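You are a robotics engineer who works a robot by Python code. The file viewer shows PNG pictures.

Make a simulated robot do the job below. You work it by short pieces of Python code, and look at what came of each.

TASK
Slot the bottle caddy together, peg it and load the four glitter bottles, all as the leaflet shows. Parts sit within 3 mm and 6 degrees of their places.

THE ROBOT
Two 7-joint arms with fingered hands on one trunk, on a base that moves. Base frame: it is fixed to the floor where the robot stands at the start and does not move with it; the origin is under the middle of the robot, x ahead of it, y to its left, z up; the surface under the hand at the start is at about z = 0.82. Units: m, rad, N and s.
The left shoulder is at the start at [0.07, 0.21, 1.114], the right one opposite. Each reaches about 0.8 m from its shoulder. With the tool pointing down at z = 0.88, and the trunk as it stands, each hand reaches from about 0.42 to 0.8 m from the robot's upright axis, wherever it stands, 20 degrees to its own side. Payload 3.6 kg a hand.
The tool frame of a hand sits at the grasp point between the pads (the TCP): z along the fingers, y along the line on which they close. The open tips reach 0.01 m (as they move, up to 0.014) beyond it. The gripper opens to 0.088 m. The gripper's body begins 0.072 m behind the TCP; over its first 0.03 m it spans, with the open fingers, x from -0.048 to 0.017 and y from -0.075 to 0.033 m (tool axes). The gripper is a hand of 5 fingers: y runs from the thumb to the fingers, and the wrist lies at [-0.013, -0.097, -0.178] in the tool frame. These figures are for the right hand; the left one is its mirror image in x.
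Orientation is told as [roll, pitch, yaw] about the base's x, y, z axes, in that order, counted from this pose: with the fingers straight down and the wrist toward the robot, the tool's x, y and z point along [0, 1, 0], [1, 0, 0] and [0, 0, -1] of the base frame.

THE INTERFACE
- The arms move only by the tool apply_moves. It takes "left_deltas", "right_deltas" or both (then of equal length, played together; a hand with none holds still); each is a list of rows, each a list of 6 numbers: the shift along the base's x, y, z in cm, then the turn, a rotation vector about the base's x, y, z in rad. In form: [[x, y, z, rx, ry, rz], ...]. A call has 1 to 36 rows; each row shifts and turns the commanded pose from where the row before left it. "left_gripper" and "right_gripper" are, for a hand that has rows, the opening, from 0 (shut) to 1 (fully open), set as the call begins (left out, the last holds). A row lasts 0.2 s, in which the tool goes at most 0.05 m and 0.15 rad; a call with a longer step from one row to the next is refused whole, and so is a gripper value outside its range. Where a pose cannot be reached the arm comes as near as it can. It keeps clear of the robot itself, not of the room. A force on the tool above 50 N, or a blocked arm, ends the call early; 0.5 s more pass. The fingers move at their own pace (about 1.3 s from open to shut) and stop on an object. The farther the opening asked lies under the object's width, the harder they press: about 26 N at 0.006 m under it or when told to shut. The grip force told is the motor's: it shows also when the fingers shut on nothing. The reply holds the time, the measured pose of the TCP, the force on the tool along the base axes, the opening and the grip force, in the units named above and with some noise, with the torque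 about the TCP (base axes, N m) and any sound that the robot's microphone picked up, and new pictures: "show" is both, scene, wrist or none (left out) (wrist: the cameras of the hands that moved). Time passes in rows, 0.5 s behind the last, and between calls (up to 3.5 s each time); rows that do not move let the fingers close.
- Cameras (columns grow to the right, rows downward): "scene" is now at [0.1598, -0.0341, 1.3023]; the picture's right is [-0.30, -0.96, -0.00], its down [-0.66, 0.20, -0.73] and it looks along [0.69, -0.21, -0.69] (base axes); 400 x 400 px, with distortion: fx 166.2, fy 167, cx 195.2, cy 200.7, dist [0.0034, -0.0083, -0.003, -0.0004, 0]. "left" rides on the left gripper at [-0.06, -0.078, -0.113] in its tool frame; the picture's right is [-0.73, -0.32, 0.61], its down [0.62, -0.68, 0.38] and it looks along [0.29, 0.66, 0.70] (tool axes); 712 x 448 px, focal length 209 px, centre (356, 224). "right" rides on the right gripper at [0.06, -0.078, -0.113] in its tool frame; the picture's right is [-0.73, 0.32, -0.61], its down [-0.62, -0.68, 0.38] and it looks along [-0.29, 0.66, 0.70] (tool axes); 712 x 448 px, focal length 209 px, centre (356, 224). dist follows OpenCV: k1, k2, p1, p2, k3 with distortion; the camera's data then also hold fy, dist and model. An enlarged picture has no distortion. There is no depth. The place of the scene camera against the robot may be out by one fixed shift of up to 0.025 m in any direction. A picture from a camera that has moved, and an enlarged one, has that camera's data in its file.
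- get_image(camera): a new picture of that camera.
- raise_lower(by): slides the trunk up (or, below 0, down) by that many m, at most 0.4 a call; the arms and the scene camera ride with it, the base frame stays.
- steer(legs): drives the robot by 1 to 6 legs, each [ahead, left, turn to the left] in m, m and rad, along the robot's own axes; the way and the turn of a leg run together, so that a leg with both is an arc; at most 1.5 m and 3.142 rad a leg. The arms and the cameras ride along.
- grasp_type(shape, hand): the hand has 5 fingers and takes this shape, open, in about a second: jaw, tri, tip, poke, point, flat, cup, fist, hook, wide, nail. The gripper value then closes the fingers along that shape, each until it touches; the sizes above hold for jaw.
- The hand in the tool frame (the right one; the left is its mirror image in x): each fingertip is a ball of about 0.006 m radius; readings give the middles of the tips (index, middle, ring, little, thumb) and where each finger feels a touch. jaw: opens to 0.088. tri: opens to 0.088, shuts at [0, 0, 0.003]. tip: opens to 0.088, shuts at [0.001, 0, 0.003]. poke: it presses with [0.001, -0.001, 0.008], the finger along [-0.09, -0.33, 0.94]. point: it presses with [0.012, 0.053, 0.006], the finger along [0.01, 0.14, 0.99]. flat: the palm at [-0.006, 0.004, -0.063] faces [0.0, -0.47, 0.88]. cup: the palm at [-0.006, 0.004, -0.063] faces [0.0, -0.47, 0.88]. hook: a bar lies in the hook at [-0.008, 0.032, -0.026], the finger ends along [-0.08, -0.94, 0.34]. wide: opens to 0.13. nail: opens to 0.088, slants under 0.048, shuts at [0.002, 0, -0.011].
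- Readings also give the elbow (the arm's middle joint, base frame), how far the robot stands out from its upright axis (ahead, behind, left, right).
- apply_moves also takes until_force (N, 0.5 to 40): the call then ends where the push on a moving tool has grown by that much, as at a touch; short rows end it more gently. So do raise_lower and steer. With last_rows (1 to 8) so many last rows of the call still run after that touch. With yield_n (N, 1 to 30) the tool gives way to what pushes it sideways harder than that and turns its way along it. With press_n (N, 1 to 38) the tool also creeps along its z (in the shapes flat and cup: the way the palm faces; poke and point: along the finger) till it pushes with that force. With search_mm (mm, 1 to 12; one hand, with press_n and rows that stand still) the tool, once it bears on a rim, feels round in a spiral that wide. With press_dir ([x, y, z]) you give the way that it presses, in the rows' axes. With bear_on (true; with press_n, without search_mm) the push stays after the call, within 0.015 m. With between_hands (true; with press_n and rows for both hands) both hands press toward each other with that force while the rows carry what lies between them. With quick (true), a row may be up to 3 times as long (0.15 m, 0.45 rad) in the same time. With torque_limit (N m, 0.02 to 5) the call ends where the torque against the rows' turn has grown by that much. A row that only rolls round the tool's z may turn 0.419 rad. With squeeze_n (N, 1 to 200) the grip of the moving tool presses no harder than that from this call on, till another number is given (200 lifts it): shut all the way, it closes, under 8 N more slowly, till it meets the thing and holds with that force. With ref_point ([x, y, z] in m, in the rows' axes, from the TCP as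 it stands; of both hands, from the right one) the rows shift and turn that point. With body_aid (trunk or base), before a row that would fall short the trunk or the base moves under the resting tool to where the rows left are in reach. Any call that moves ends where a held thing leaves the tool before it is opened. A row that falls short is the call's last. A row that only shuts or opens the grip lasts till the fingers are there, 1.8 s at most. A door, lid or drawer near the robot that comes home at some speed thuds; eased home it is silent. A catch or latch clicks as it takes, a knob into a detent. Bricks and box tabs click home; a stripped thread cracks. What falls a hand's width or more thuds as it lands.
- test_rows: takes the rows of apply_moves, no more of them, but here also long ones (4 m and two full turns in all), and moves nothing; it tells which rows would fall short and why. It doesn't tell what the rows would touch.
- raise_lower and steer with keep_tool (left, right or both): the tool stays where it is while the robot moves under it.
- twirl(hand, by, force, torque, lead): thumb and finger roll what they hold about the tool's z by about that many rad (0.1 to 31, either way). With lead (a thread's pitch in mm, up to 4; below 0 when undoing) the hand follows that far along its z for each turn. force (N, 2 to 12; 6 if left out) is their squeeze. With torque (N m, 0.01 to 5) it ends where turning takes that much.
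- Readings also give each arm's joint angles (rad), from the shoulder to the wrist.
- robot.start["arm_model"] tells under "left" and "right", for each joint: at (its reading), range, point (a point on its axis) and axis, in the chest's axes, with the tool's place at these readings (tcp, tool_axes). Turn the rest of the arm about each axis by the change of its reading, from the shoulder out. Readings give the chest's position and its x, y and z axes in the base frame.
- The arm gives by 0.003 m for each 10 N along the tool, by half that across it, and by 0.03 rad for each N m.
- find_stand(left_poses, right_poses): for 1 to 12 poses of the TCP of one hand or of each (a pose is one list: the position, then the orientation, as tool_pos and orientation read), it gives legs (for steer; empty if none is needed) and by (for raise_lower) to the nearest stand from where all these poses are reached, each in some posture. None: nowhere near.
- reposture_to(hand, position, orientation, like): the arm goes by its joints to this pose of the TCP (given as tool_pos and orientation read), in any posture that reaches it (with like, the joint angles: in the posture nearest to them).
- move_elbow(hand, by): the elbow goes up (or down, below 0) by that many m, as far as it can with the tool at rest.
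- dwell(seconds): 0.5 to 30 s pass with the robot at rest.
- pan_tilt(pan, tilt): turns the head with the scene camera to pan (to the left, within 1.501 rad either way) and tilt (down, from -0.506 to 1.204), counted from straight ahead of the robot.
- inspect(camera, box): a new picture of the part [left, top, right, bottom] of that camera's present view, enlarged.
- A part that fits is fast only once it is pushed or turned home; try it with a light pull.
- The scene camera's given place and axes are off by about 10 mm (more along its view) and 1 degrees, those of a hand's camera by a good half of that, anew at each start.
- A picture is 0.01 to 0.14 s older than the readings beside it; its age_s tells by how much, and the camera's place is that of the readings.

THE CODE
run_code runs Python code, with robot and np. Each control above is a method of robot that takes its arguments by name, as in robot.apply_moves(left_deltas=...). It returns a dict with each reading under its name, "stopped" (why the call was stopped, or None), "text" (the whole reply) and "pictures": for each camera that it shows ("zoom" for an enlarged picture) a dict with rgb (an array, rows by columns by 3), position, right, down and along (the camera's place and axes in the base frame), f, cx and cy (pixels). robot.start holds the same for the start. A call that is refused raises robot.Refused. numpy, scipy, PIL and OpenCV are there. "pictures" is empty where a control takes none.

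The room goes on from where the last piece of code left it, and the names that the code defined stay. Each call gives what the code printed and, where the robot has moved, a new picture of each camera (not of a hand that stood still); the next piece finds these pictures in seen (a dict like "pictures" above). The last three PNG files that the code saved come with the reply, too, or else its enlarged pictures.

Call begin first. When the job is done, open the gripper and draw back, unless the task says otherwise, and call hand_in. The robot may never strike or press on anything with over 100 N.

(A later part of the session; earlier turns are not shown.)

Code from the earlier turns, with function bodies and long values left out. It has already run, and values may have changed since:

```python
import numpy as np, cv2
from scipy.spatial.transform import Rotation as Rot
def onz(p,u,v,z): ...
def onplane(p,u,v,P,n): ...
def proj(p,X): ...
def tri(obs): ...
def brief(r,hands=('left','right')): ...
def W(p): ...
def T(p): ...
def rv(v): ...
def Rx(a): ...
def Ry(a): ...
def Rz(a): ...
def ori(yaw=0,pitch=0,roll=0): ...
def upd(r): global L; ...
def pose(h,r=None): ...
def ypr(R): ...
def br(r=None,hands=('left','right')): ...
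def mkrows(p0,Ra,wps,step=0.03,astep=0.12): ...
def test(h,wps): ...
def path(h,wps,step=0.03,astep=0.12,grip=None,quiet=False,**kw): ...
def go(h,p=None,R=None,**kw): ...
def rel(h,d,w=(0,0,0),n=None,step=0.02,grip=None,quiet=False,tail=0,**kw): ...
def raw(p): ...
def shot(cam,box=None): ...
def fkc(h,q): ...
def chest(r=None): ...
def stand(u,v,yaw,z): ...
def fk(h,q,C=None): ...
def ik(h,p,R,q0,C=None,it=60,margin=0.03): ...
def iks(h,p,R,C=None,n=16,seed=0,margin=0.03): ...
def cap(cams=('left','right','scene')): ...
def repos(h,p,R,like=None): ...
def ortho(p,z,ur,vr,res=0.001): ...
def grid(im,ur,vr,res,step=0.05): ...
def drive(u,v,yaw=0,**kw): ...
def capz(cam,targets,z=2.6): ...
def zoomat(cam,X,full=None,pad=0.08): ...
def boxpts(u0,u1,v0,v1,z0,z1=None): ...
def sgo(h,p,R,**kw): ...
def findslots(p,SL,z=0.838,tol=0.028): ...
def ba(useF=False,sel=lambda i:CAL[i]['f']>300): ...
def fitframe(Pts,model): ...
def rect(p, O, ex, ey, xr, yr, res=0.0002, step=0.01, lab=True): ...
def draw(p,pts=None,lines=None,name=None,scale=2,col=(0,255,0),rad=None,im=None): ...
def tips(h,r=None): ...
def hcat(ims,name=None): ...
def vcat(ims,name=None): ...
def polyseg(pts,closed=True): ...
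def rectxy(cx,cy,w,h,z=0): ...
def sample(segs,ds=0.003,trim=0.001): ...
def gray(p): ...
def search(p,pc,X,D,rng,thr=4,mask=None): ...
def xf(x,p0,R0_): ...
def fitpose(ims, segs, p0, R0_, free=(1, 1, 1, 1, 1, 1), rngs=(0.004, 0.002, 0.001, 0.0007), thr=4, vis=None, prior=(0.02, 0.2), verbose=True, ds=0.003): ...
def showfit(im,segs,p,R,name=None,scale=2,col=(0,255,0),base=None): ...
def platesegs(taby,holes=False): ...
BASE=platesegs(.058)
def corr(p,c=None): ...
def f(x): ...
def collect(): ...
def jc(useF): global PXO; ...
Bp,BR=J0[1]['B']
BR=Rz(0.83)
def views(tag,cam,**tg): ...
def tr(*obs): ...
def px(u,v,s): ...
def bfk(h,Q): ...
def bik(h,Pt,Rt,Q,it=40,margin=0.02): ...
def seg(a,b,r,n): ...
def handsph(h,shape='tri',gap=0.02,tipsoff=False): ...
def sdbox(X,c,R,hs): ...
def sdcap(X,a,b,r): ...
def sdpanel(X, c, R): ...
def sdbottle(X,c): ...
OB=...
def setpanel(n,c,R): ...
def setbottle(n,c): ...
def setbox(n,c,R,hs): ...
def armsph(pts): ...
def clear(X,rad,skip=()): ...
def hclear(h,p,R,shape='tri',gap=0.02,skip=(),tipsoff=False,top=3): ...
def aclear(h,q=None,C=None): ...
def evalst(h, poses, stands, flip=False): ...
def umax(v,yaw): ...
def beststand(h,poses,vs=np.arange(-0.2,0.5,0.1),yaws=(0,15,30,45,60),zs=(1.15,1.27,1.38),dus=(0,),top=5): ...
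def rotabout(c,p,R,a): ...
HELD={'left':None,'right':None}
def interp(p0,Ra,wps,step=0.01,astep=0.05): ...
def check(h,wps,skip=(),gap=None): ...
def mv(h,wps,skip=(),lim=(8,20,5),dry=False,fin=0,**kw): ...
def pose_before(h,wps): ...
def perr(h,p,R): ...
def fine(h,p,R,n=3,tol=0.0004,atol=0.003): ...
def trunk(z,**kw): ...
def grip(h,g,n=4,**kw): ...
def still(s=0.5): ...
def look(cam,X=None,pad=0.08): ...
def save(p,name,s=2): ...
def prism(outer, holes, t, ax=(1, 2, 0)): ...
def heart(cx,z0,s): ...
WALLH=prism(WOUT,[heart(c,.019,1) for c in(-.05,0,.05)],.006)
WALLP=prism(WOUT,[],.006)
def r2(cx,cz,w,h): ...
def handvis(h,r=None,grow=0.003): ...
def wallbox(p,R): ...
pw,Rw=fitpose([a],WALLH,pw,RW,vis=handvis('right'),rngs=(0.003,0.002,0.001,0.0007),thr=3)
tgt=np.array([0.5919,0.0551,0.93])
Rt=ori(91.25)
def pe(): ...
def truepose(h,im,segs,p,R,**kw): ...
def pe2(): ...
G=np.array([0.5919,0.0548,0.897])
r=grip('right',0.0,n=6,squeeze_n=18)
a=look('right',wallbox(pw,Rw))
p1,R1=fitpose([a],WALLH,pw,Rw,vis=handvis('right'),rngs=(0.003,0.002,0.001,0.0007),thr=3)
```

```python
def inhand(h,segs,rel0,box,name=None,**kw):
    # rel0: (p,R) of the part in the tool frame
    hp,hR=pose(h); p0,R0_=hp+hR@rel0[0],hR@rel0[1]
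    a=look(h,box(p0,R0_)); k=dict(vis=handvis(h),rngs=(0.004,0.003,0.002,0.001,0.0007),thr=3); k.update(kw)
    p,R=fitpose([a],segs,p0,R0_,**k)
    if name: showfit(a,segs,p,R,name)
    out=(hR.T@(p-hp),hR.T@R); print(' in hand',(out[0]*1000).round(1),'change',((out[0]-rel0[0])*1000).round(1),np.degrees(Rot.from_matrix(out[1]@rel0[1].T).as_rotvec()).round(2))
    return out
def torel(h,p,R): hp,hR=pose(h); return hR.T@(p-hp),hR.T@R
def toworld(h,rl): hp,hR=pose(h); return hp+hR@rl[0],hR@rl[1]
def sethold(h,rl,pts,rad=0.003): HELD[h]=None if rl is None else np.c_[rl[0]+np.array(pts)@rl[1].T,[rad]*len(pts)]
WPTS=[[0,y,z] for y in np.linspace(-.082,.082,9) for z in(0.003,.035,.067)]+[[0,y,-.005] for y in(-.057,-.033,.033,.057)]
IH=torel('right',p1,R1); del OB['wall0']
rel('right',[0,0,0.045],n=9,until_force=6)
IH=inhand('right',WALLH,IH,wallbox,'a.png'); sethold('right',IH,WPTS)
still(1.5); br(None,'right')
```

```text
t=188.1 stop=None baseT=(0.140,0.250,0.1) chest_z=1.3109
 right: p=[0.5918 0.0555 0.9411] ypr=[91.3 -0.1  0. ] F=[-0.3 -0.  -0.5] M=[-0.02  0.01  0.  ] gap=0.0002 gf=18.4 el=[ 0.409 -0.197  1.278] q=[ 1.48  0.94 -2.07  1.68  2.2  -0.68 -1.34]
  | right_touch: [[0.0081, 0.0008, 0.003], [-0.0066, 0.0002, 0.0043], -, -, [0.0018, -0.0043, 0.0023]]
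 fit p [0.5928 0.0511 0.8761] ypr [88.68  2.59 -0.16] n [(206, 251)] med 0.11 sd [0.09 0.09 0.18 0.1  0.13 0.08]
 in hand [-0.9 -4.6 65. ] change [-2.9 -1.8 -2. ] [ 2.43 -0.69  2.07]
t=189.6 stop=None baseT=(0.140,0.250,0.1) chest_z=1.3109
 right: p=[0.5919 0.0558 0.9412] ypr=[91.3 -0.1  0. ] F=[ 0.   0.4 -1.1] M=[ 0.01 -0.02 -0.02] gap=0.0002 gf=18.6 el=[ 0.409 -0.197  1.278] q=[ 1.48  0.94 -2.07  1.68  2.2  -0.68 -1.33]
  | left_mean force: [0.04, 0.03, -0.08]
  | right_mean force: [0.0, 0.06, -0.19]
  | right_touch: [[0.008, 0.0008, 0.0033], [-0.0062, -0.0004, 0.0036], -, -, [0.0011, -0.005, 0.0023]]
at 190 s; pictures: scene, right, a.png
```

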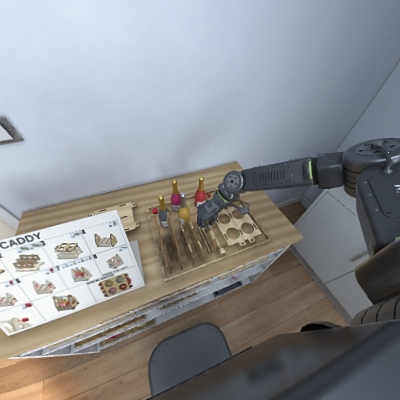

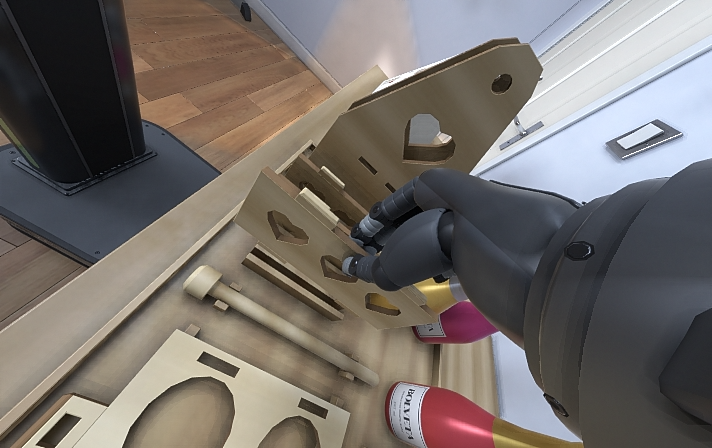

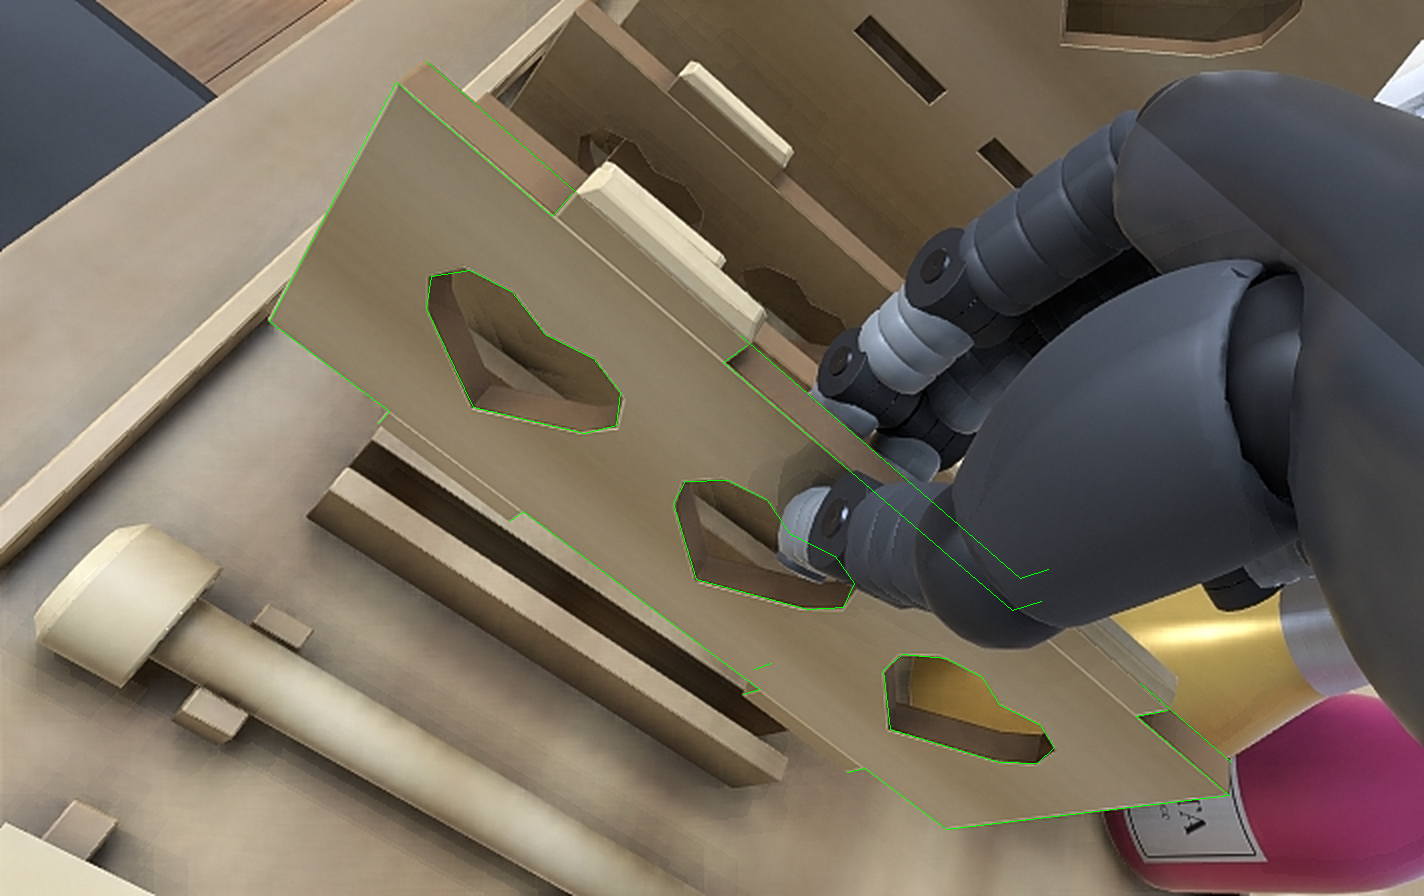

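```python
mv('right',[([0.592,0.045,1.0],None),([0.60,0.03,1.2],ori(70)),([0.68,0.05,1.22],ori(10))],lim=(2,20,5),step=0.02,astep=0.08)
trunk(1.34)
drive(0.152,0.45,30)
IH=inhand('right',WALLH,IH,wallbox)
upd(robot.pan_tilt(pan=-0.55,tilt=0.85));
```

```text
check {'hand': (43, 'wall1', 29), 'arm': (171, 'red'), 'held': (37, 'wall1'), 'margin': 0.39, 'err': 0.0001, 'q': array([ 2.29,  0.9 , -2.18,  1.95,  1.46, -0.96,  0.9 ])} 
t=195.7 stop=None baseT=(0.140,0.250,0.1) chest_z=1.3089
 right: p=[0.6797 0.0516 1.2219] ypr=[10.   0.4  0.2] F=[ 0.5  0.3 -0.1] M=[ 0.    0.   -0.01] gap=0.0002 gf=18.2 el=[ 0.38  -0.188  1.428] q=[ 2.26  0.91 -2.13  1.95  1.46 -0.99  0.9 ]
  | right_touch: [[0.0084, 0.0009, 0.002], [-0.0079, -0.0002, 0.0042], -, -, [-0.0004, -0.0056, 0.0027]]
  arm clear (319, 'endA')
t=200.5 stop=None baseT=(0.156,0.450,30.4) chest_z=1.3393
 left: p=[0.4739 1.0461 1.3795] ypr=[30.5 -0.1 15.1] F=[ 0.8 -0.3  0.3] M=[-0.   -0.02  0.01] gap=0.0875 gf=0.1 el=[0.122 0.934 1.489] q=[ 2.41  0.91 -2.1   1.52  1.52 -1.31  0.45]
 right: p=[0.7192 0.5514 1.2511] ypr=[39.8  0.6  0.1] F=[-0.1 -0.3 -1.1] M=[ 0.01 -0.02  0.  ] gap=0.0002 gf=18.1 el=[0.58  0.194 1.459] q=[ 2.25  0.91 -2.13  1.95  1.45 -0.99  0.91]
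  | right_touch: [[0.0064, 0.0005, 0.0019], [-0.0083, 0.001, 0.0043], -, -, [-0.0012, -0.0044, 0.0021]]
 fit p [0.7135 0.5457 1.1829] ypr [41.28  7.59  1.63] n [(107, 251)] med 0.131 sd [0.2  0.12 0.24 0.15 0.22 0.12]
 in hand [-0.9 -7.2 68.2] change [ 0.1 -2.6  3.3] [ 4.24  1.7  -3.95]
at 202 s; pictures: scene, right, left, 385_zoom.png
```

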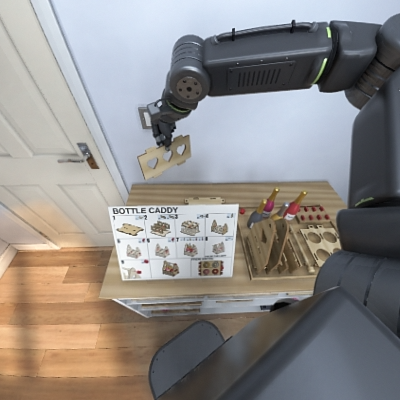

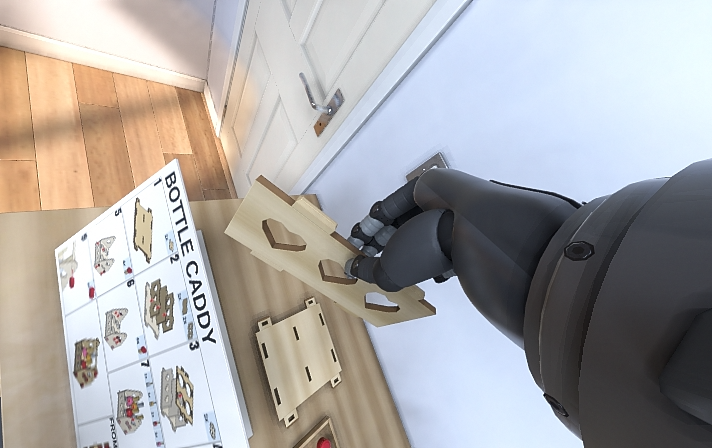

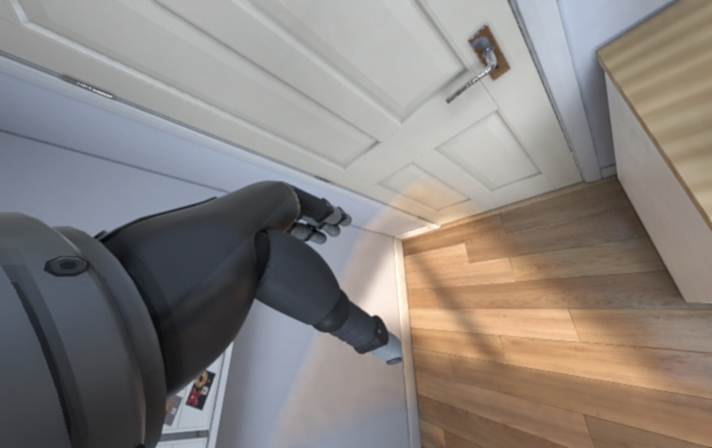

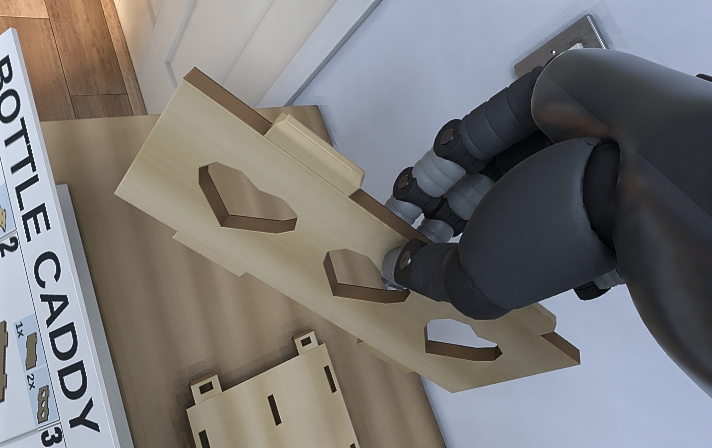

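```python
IH=inhand('right',WALLH,IH,wallbox,'a.png',rngs=(0.008,0.006,0.004,0.003,0.002,0.001,0.0007))
for i in range(3):
    still(2); print(L['right_touch'],L['right_fingertips']); IH=inhand('right',WALLH,IH,wallbox,'b.png')
```

```text
fit p [0.7126 0.5428 1.182 ] ypr [42.24  7.09  0.83] n [(207, 251)] med 0.041 sd [0.07 0.05 0.13 0.09 0.08 0.05]
 in hand [-2.1 -9.6 69.2] change [-1.3 -2.4  1. ] [-0.52 -0.79 -1.06]
[[0.0078, 0.0013, 0.0013], [-0.0068, 0.0002, 0.0028], None, None, [0.0001, -0.0051, 0.0013]] [[0.0075, 0.0049, 0.0023], [-0.0065, 0.0025, 0.0039], [-0.0215, -0.0041, -0.0546], [-0.0311, -0.0047, -0.0587], [0.0021, -0.0094, 0.0013]]
 fit p [0.7139 0.5438 1.1815] ypr [35.13  6.04 -0.51] n [(112, 251)] med 0.058 sd [0.14 0.14 0.35 0.28 0.27 0.21]
 in hand [-2.2 -8.  69.7] change [-0.1  1.6  0.4] [-1.04 -1.27  6.98]
[[0.0066, 0.0012, 0.0023], [-0.0059, 0.0004, 0.0023], None, None, [-0.0002, -0.0054, 0.0021]] [[0.0075, 0.0049, 0.0023], [-0.0065, 0.0025, 0.0039], [-0.0215, -0.0041, -0.0546], [-0.0311, -0.0047, -0.0587], [0.0, -0.009, 0.0014]]
 fit p [0.7136 0.5439 1.182 ] ypr [35.74  5.57 -0.18] n [(208, 251)] med 0.048 sd [0.07 0.05 0.12 0.09 0.07 0.06]
 in hand [-1.9 -8.2 69.2] change [ 0.3 -0.2 -0.5] [-0.49  0.28 -0.59]
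[[0.0074, 0.0013, 0.0029], [-0.0058, 0.0005, 0.0025], None, None, [0.0006, -0.0054, 0.0026]] [[0.0075, 0.0049, 0.0023], [-0.0065, 0.0025, 0.0039], [-0.0215, -0.0041, -0.0546], [-0.0311, -0.0047, -0.0587], [0.0, -0.009, 0.0014]]
 fit p [0.7141 0.5431 1.1819] ypr [35.43  5.73 -1.21] n [(207, 251)] med 0.049 sd [0.07 0.05 0.12 0.09 0.08 0.06]
 in hand [-2.9 -8.3 69.3] change [-1.  -0.1  0.1] [ 0.24 -1.01  0.22]
at 208 s; pictures: scene, a.png, b.png
```

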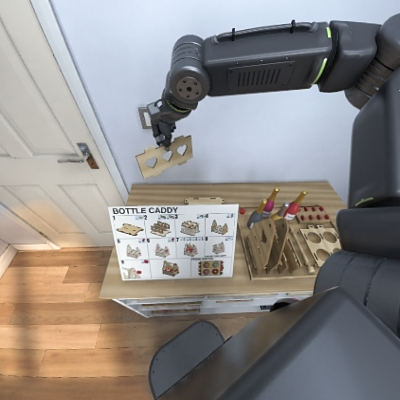

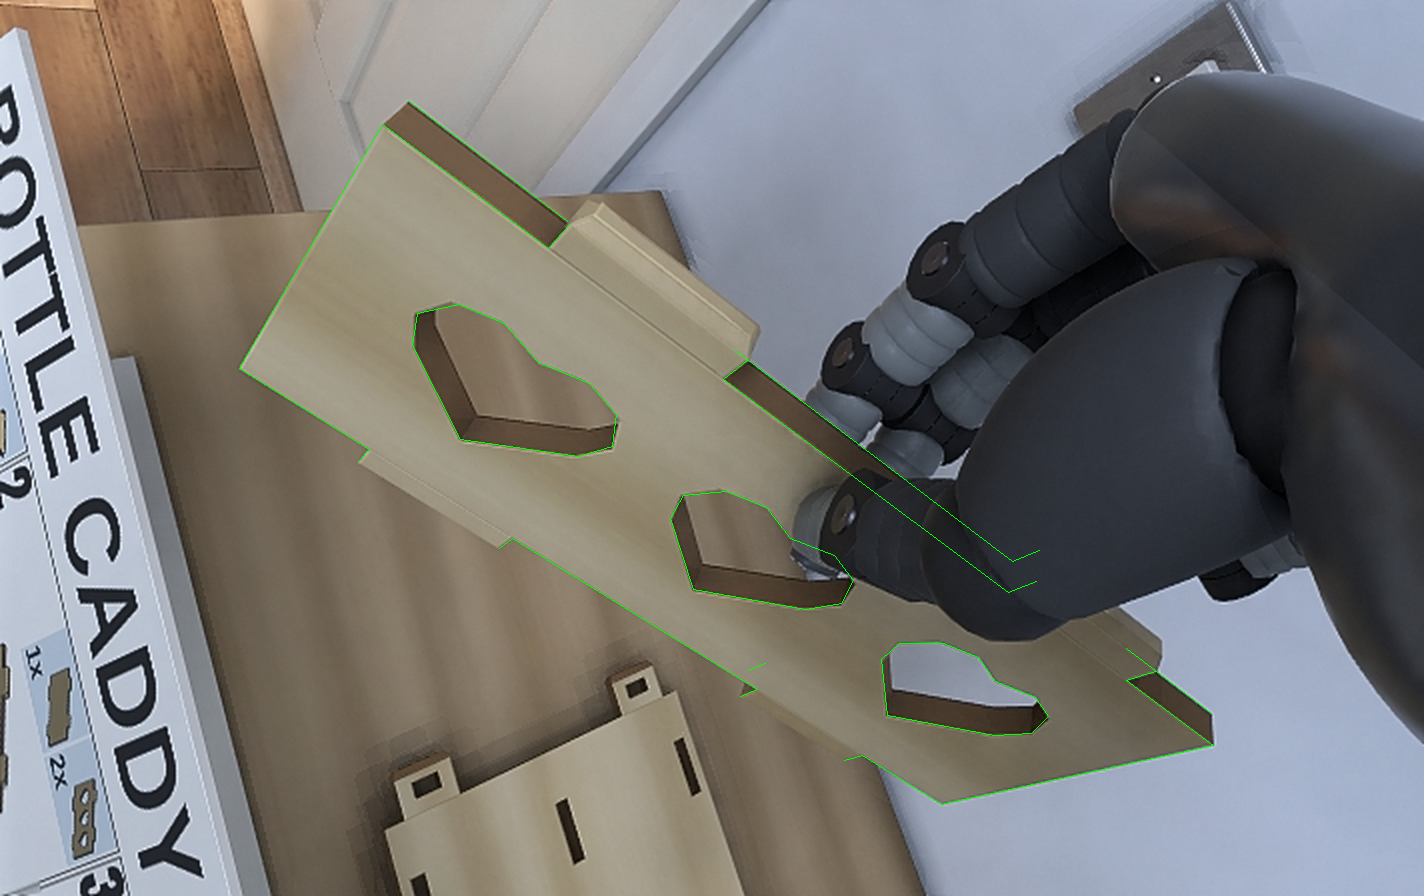

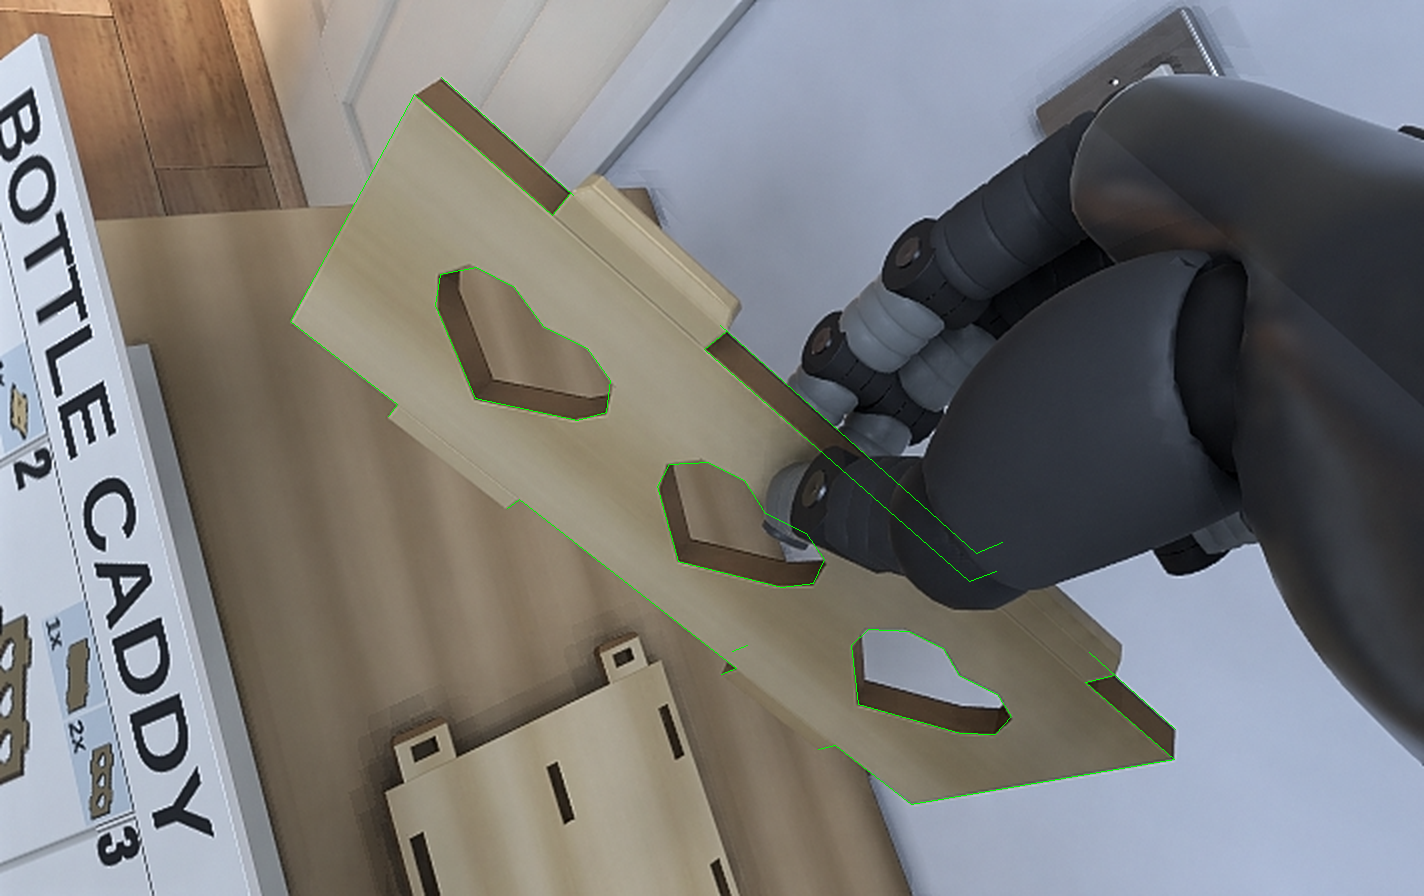

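```python
sethold('right',IH,WPTS)
def handfor(rl,p,R):
    hR=R@rl[1].T; return np.array(p)-hR@rl[0],hR
slot=Bp+BR@[0.072,0,0]
hp,hR=handfor(IH,slot+[0,0,0.03],BR); print(hp,ypr(hR))
mv('right',[([0.84,0.46,1.18],ori(15,-3)),([hp[0],hp[1],1.05],hR)],step=0.02,astep=0.06)
IH=inhand('right',WALLH,IH,wallbox,'a.png',rngs=(0.008,0.006,0.004,0.003,0.002,0.001,0.0007))
```

```text
[0.889  0.4128 0.9398] [ 5.1262 -5.178   0.889 ]
check {'hand': (100, 'wall', 27), 'arm': (140, 'leaf'), 'held': (97, 'leaf'), 'margin': 0.25, 'err': 0.0002, 'q': array([ 1.8 ,  0.97, -2.31,  1.5 ,  0.87, -0.71,  1.48])} 
t=211.6 stop=None baseT=(0.156,0.450,30.4) chest_z=1.3402
 right: p=[0.8884 0.41   1.0498] ypr=[ 5.4 -5.   0.7] F=[-0.2  0.2 -1.1] M=[-0.02 -0.01 -0.01] gap=0.0 gf=17.7 el=[0.605 0.181 1.346] q=[ 1.68  1.01 -2.13  1.5   0.85 -0.77  1.4 ]
  | right_touch: [[0.0074, 0.0021, 0.0023], [-0.0063, -0.0002, 0.0029], -, -, [0.0001, -0.0048, 0.0024]]
  arm clear (140, 'leaf')
 fit p [0.887  0.4107 0.9808] ypr [ 0.08  0.25 -0.55] n [(212, 251)] med 0.044 sd [0.07 0.05 0.12 0.09 0.08 0.06]
 in hand [-0.  -7.4 68.6] change [ 2.9  0.9 -0.7] [ 0.08 -0.47  0.96]
at 212 s; pictures: scene, right, a.png
```

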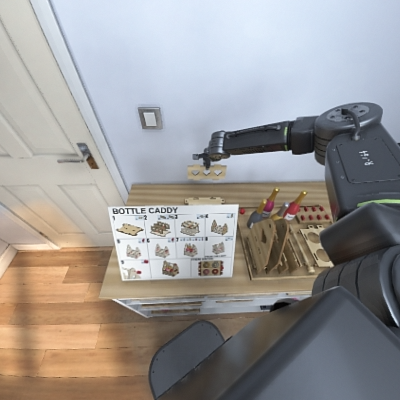

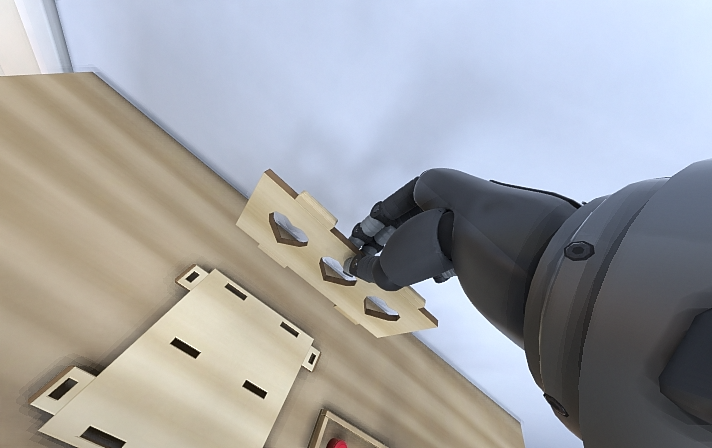

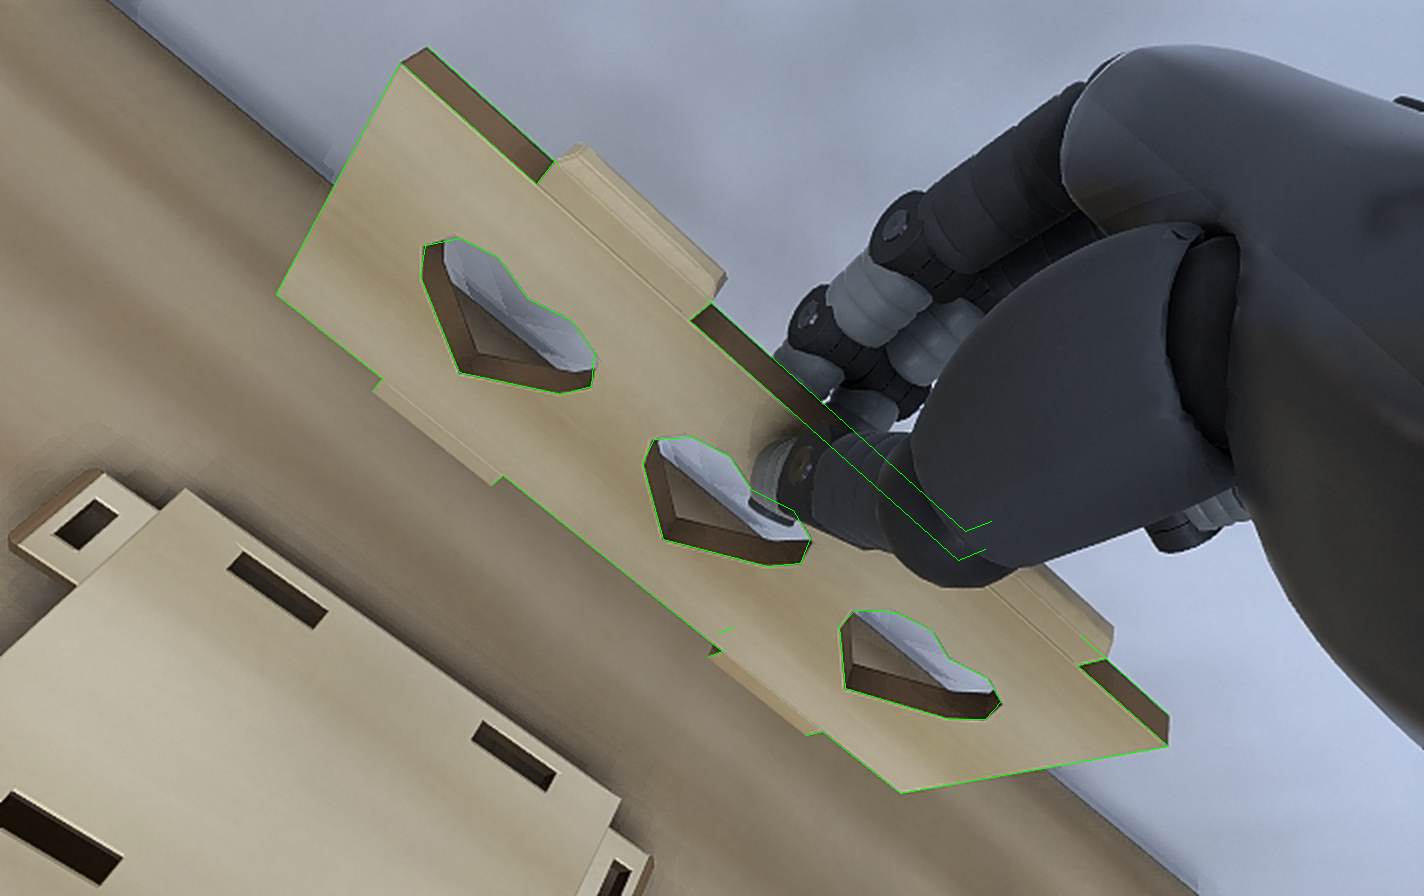

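```python
def boxocc(c,R,hs):
    c=np.array(c,float); hs=np.array(hs,float)
    def f(pc,X):
        o=(T(pc['position'])-c)@R; d=(X-c)@R-o; d=np.where(np.abs(d)<1e-9,1e-9,d)
        t1=(-hs-o)/d; t2=(hs-o)/d; tn=np.minimum(t1,t2).max(1); tf=np.maximum(t1,t2).min(1)
        return ~((tn<tf)&(tn<0.995)&(tf>0))
    return f
def allvis(*fs): return lambda pc,X:np.logical_and.reduce([f(pc,X) for f in fs])
def wallocc(p,R): return boxocc(p+R@[0,0,.035],R,[.004,.087,.044])
def basebox(p,R): return p+boxpts(-.08,.08,-.105,.105,0,0)@R.T
PLACED=[]
def wallstate(x,name='a.png'):
    global IH,Bp,BR
    wp,wR=toworld('right',IH)
    a=look('right',np.vstack([wallbox(wp,wR),Bp+boxpts(x-.04,x+.01,-.105,.105,0,0)@BR.T]),pad=0.03)
    hv=handvis('right')
    wp,wR=fitpose([a],WALLH if HEART else WALLP,wp,wR,vis=hv,rngs=(0.006,0.004,0.003,0.002,0.001,0.0007),thr=3); IH=torel('right',wp,wR)
    bp,bR=fitpose([a],BASE,Bp,BR,vis=allvis(hv,wallocc(wp,wR),*[wallocc(*q) for q in PLACED]),free=(1,1,1,0,0,1),rngs=(0.003,0.002,0.001,0.0007))
    im=showfit(a,WALLH if HEART else WALLP,wp,wR); showfit(a,BASE,bp,bR,name,base=im,col=(255,255,0))
    Bp,BR=bp,bR
    tabs=np.array([bR.T@(wp+wR@[0,y,-.008]-bp)-[x,y,0] for y in(-.045,.045)])
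    print(' in hand',(IH[0]*1000).round(1),'tab tips in the slots frame mm',(tabs*1000).round(1).tolist(),'tilt',np.degrees(Rot.from_matrix(bR.T@wR).as_rotvec()).round(1))
    return wp,wR,tabs
HEART=True
sethold('right',IH,WPTS)
hp,hR=handfor(IH,slot+[0,0,0.014],BR)
mv('right',(hp,hR),step=0.015)
wp,wR,tabs=wallstate(0.072)
```

```text
check {'hand': (76, 'leaf', 2), 'arm': (55, 'leaf'), 'held': (29, 'table'), 'margin': 0.43, 'err': 0.0002, 'q': array([ 1.36,  0.86, -2.11,  1.22,  0.61, -0.55,  1.66])} 
t=213.8 stop=None baseT=(0.156,0.450,30.4) chest_z=1.3399
 right: p=[0.8893 0.4108 0.9248] ypr=[ 6.  -5.3  1.1] F=[ 0.5  1.  -0.2] M=[0.   0.02 0.03] gap=0.0 gf=18.5 el=[0.611 0.225 1.279] q=[ 1.34  0.86 -2.08  1.22  0.6  -0.56  1.65]
  | right_touch: [[0.0074, 0.0026, 0.0034], [-0.0063, -0.0003, 0.0046], -, -, [-0.0007, -0.0048, 0.0014]]
  arm clear (54, 'leaf')
 fit p [0.8878 0.4109 0.8551] ypr [ 0.35  0.11 -0.11] n [(212, 251)] med 0.042 sd [0.07 0.05 0.11 0.08 0.07 0.06]
 fit p [0.8168 0.41   0.8387] ypr [0.75 0.   0.  ] n [(154, 442)] med 0.045 sd [0.05 0.05 0.1  0.03]
 in hand [-1.  -7.9 69.3] tab tips in the slots frame mm [[-1.3, -0.0, 8.4], [-0.7, -0.0, 8.3]] tilt [-0.1  0.1 -0.4]
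at 214 s; pictures: scene, right, a.png
```

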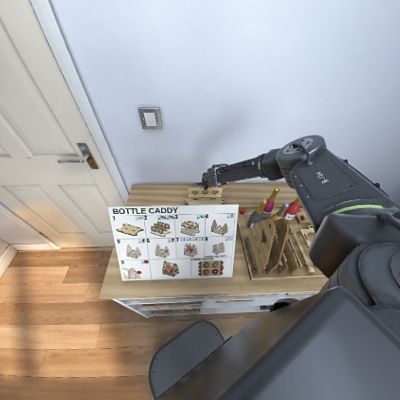

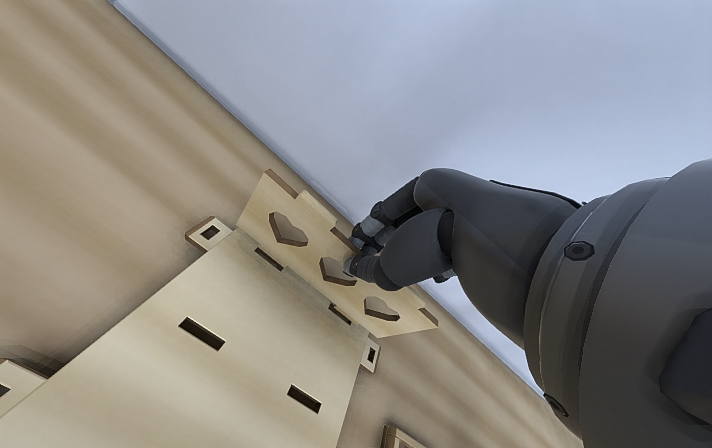

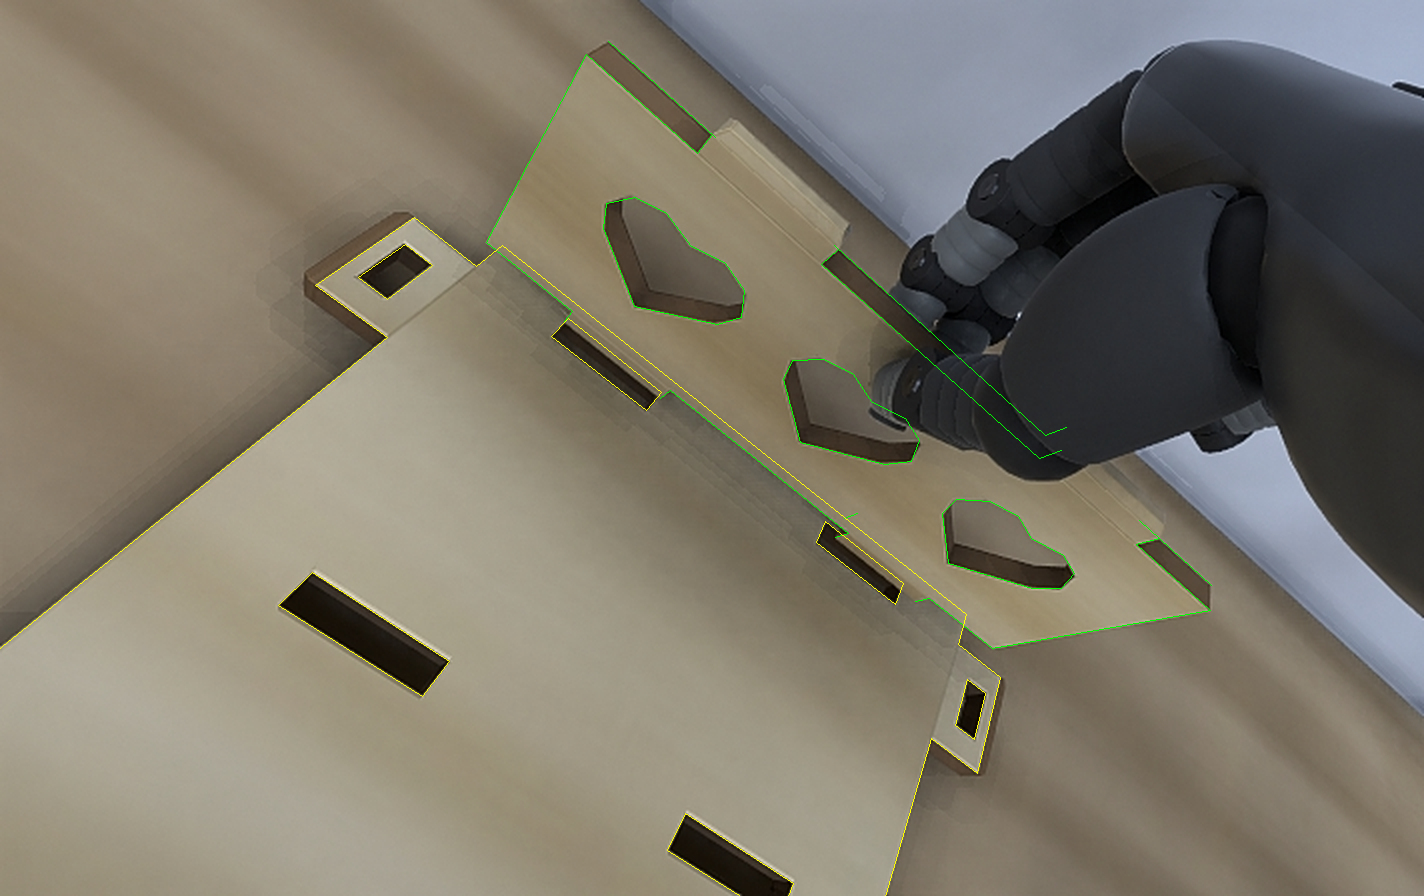

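```python
def walign(x,wp,wR,h):
    tp=Bp+BR@[x,0,h+.008]; hp,hR=handfor(IH,tp,BR); d,w=perr('right',hp,hR); return rel('right',d,w,step=0.004,tail=1,quiet=True,until_force=4)
r=walign(0.072,wp,wR,0.0025); print(r['stopped'])
wp,wR,tabs=wallstate(0.072)
if np.abs(tabs[:,:2]).max()<1.1e-3:
    rel('right',[-tabs[:,0].mean()*0.7,-tabs[:,1].mean()*0.7,-0.013],n=10,until_force=3)
    wp,wR,tabs=wallstate(0.072)
```

```text
None
 fit p [0.8886 0.4113 0.8485] ypr [ 0.65 -0.15  0.14] n [(209, 251)] med 0.044 sd [0.07 0.05 0.11 0.08 0.07 0.07]
 fit p [0.8164 0.4104 0.8386] ypr [0.77 0.   0.  ] n [(138, 442)] med 0.037 sd [0.05 0.05 0.1  0.03]
 in hand [-0.3 -7.3 68.7] tab tips in the slots frame mm [[0.1, -0.1, 1.8], [0.3, -0.1, 2.0]] tilt [ 0.1 -0.2 -0.1]
t=217.5 stop=stopped in row 10 (right hand): the force on the tool changed by as much as was asked; the commanded pose now lies on the row's line, as far along as the tool got baseT=(0.156,0.450,30.4) chest_z=1.3399
 right: p=[0.8905 0.4108 0.909 ] ypr=[ 6.2 -5.7  1.3] F=[0.2 0.5 1.5] M=[-0.06  0.02 -0.02] gap=0.0 gf=18.4 el=[0.611 0.231 1.265] q=[ 1.29  0.83 -2.06  1.16  0.56 -0.53  1.68]
  | right_touch: [[0.0064, 0.0023, 0.0033], [-0.0085, 0.0002, 0.0027], -, -, [-0.0007, -0.0049, 0.0024]]
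  | stopped in row 10 (right hand): the force on the tool changed by as much as was asked; the commanded pose now lies on the row's line, as far along as the tool got
 fit p [0.8879 0.4109 0.8392] ypr [0.79 0.52 0.02] n [(202, 251)] med 0.056 sd [0.09 0.06 0.11 0.09 0.09 0.07]
 fit p [0.8156 0.4101 0.8392] ypr [0.84 0.   0.  ] n [(146, 442)] med 0.063 sd [0.05 0.05 0.09 0.04]
 in hand [-1.2 -9.5 69.1] tab tips in the slots frame mm [[0.2, -0.3, -8.0], [0.3, -0.3, -7.9]] tilt [ 0.   0.5 -0. ]
at 218 s; pictures: scene, right, a.png
```

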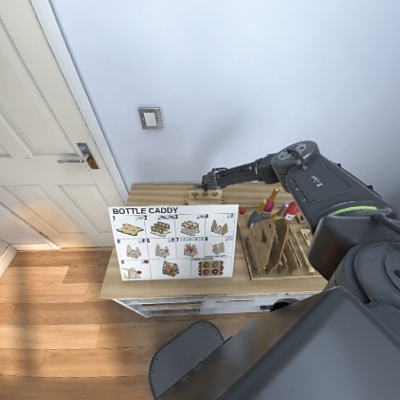

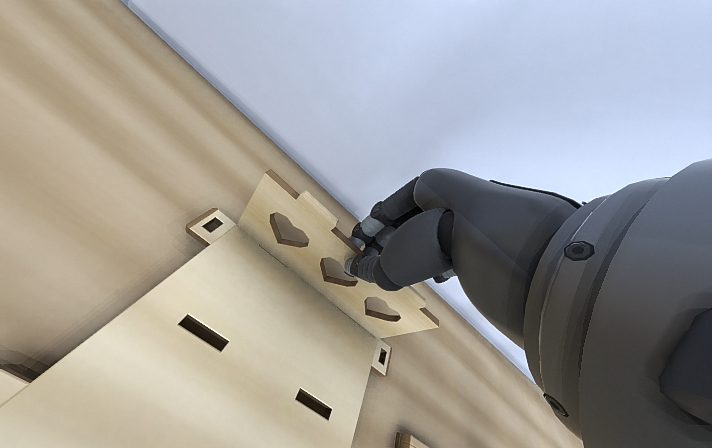

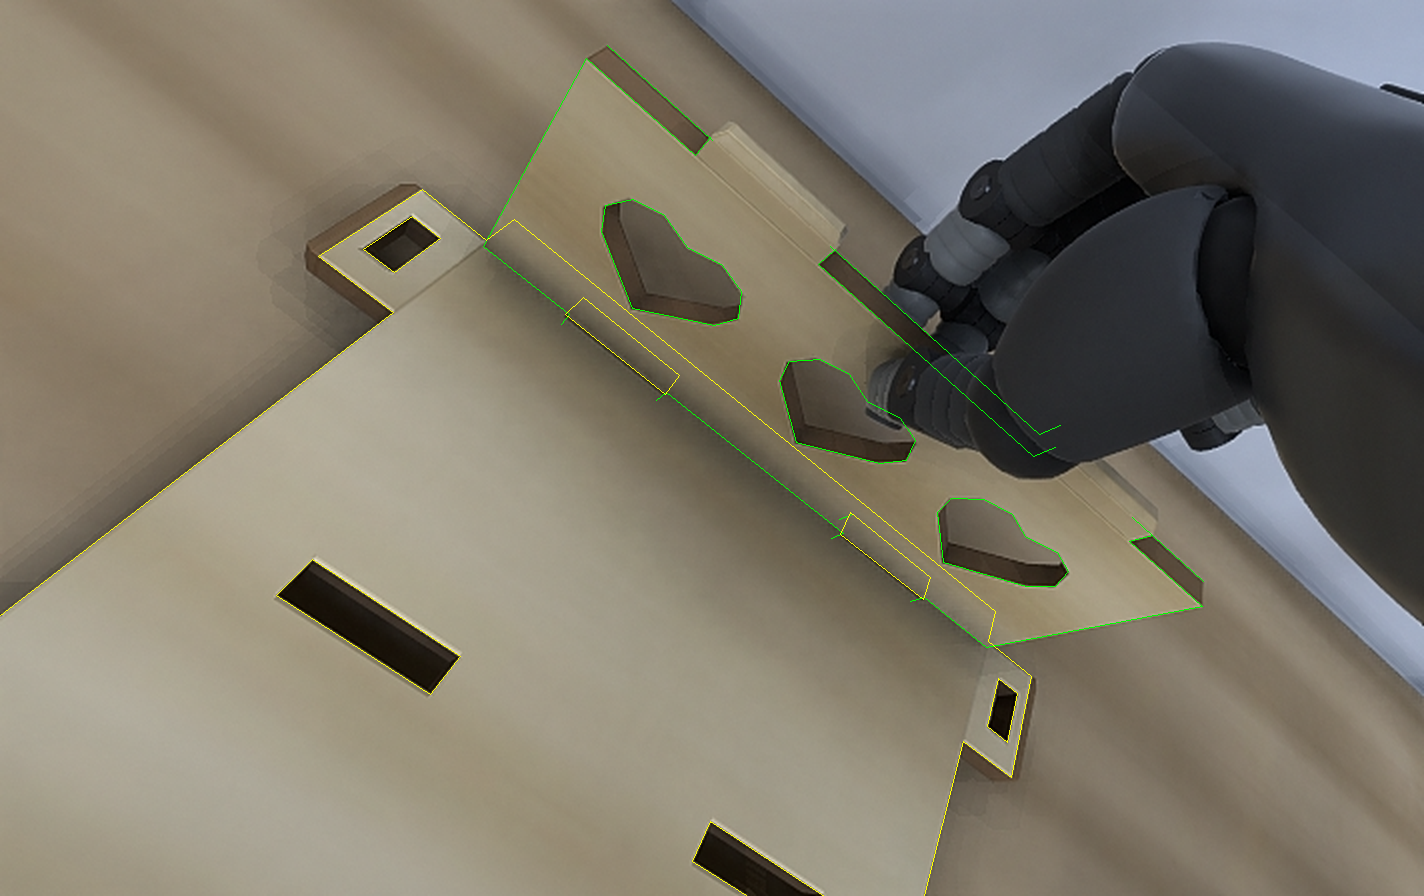

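```python
rel('right',[0,0,-0.004],n=6,until_force=5)
wp,wR,tabs=wallstate(0.072)
rel('right',[0,0,0.005],n=6,tail=3)
wp,wR,tabs=wallstate(0.072)
```

```text
t=219.2 stop=stopped in row 6 (right hand): the force on the tool changed by as much as was asked; the commanded pose now lies on the row's line, as far along as the tool got baseT=(0.156,0.450,30.4) chest_z=1.3399
 right: p=[0.8903 0.4106 0.909 ] ypr=[ 6.  -5.8  1.4] F=[0.2 0.8 0.5] M=[0.05 0.01 0.01] gap=0.0 gf=17.6 el=[0.611 0.231 1.265] q=[ 1.29  0.83 -2.06  1.16  0.56 -0.53  1.67]
  | right_touch: [[0.0073, 0.0023, 0.0029], [-0.0084, -0.0006, 0.0028], -, -, [-0.0011, -0.0041, 0.0018]]
  | stopped in row 6 (right hand): the force on the tool changed by as much as was asked; the commanded pose now lies on the row's line, as far along as the tool got
 fit p [0.8879 0.4108 0.8393] ypr [0.8  0.4  0.04] n [(199, 251)] med 0.055 sd [0.09 0.06 0.11 0.09 0.09 0.07]
 fit p [0.8156 0.4101 0.8392] ypr [0.83 0.   0.  ] n [(148, 442)] med 0.062 sd [0.05 0.05 0.09 0.04]
 in hand [-1.3 -9.5 69.1] tab tips in the slots frame mm [[0.2, -0.3, -8.0], [0.3, -0.3, -7.9]] tilt [ 0.   0.4 -0. ]
t=221.0 stop=None baseT=(0.156,0.450,30.4) chest_z=1.3399
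 right: p=[0.8907 0.4098 0.9119] ypr=[ 6.  -5.8  1.4] F=[0.4 0.6 0. ] M=[-0.01  0.02 -0.08] gap=0.0 gf=18.1 el=[0.609 0.229 1.268] q=[ 1.3   0.84 -2.06  1.18  0.56 -0.54  1.67]
  | left_mean force: [-0.03, 0.54, -0.25]
  | right_mean force: [0.34, 0.07, -0.13]
  | right_touch: [[0.0106, 0.0022, 0.003], [-0.0052, -0.0003, 0.0033], -, -, [0.0011, -0.0047, 0.0036]]
 fit p [0.8888 0.4117 0.8427] ypr [ 1.73  0.07 -0.25] n [(211, 251)] med 0.044 sd [0.07 0.06 0.11 0.09 0.07 0.07]
 fit p [0.8168 0.4096 0.8394] ypr [1.4 0.  0. ] n [(139, 442)] med 0.062 sd [0.05 0.05 0.1  0.04]
 in hand [ 0.5 -8.7 68.7] tab tips in the slots frame mm [[0.3, 0.3, -4.4], [-0.3, 0.3, -4.8]] tilt [-0.2  0.1  0.3]
at 221 s; pictures: scene, right, a.png
```

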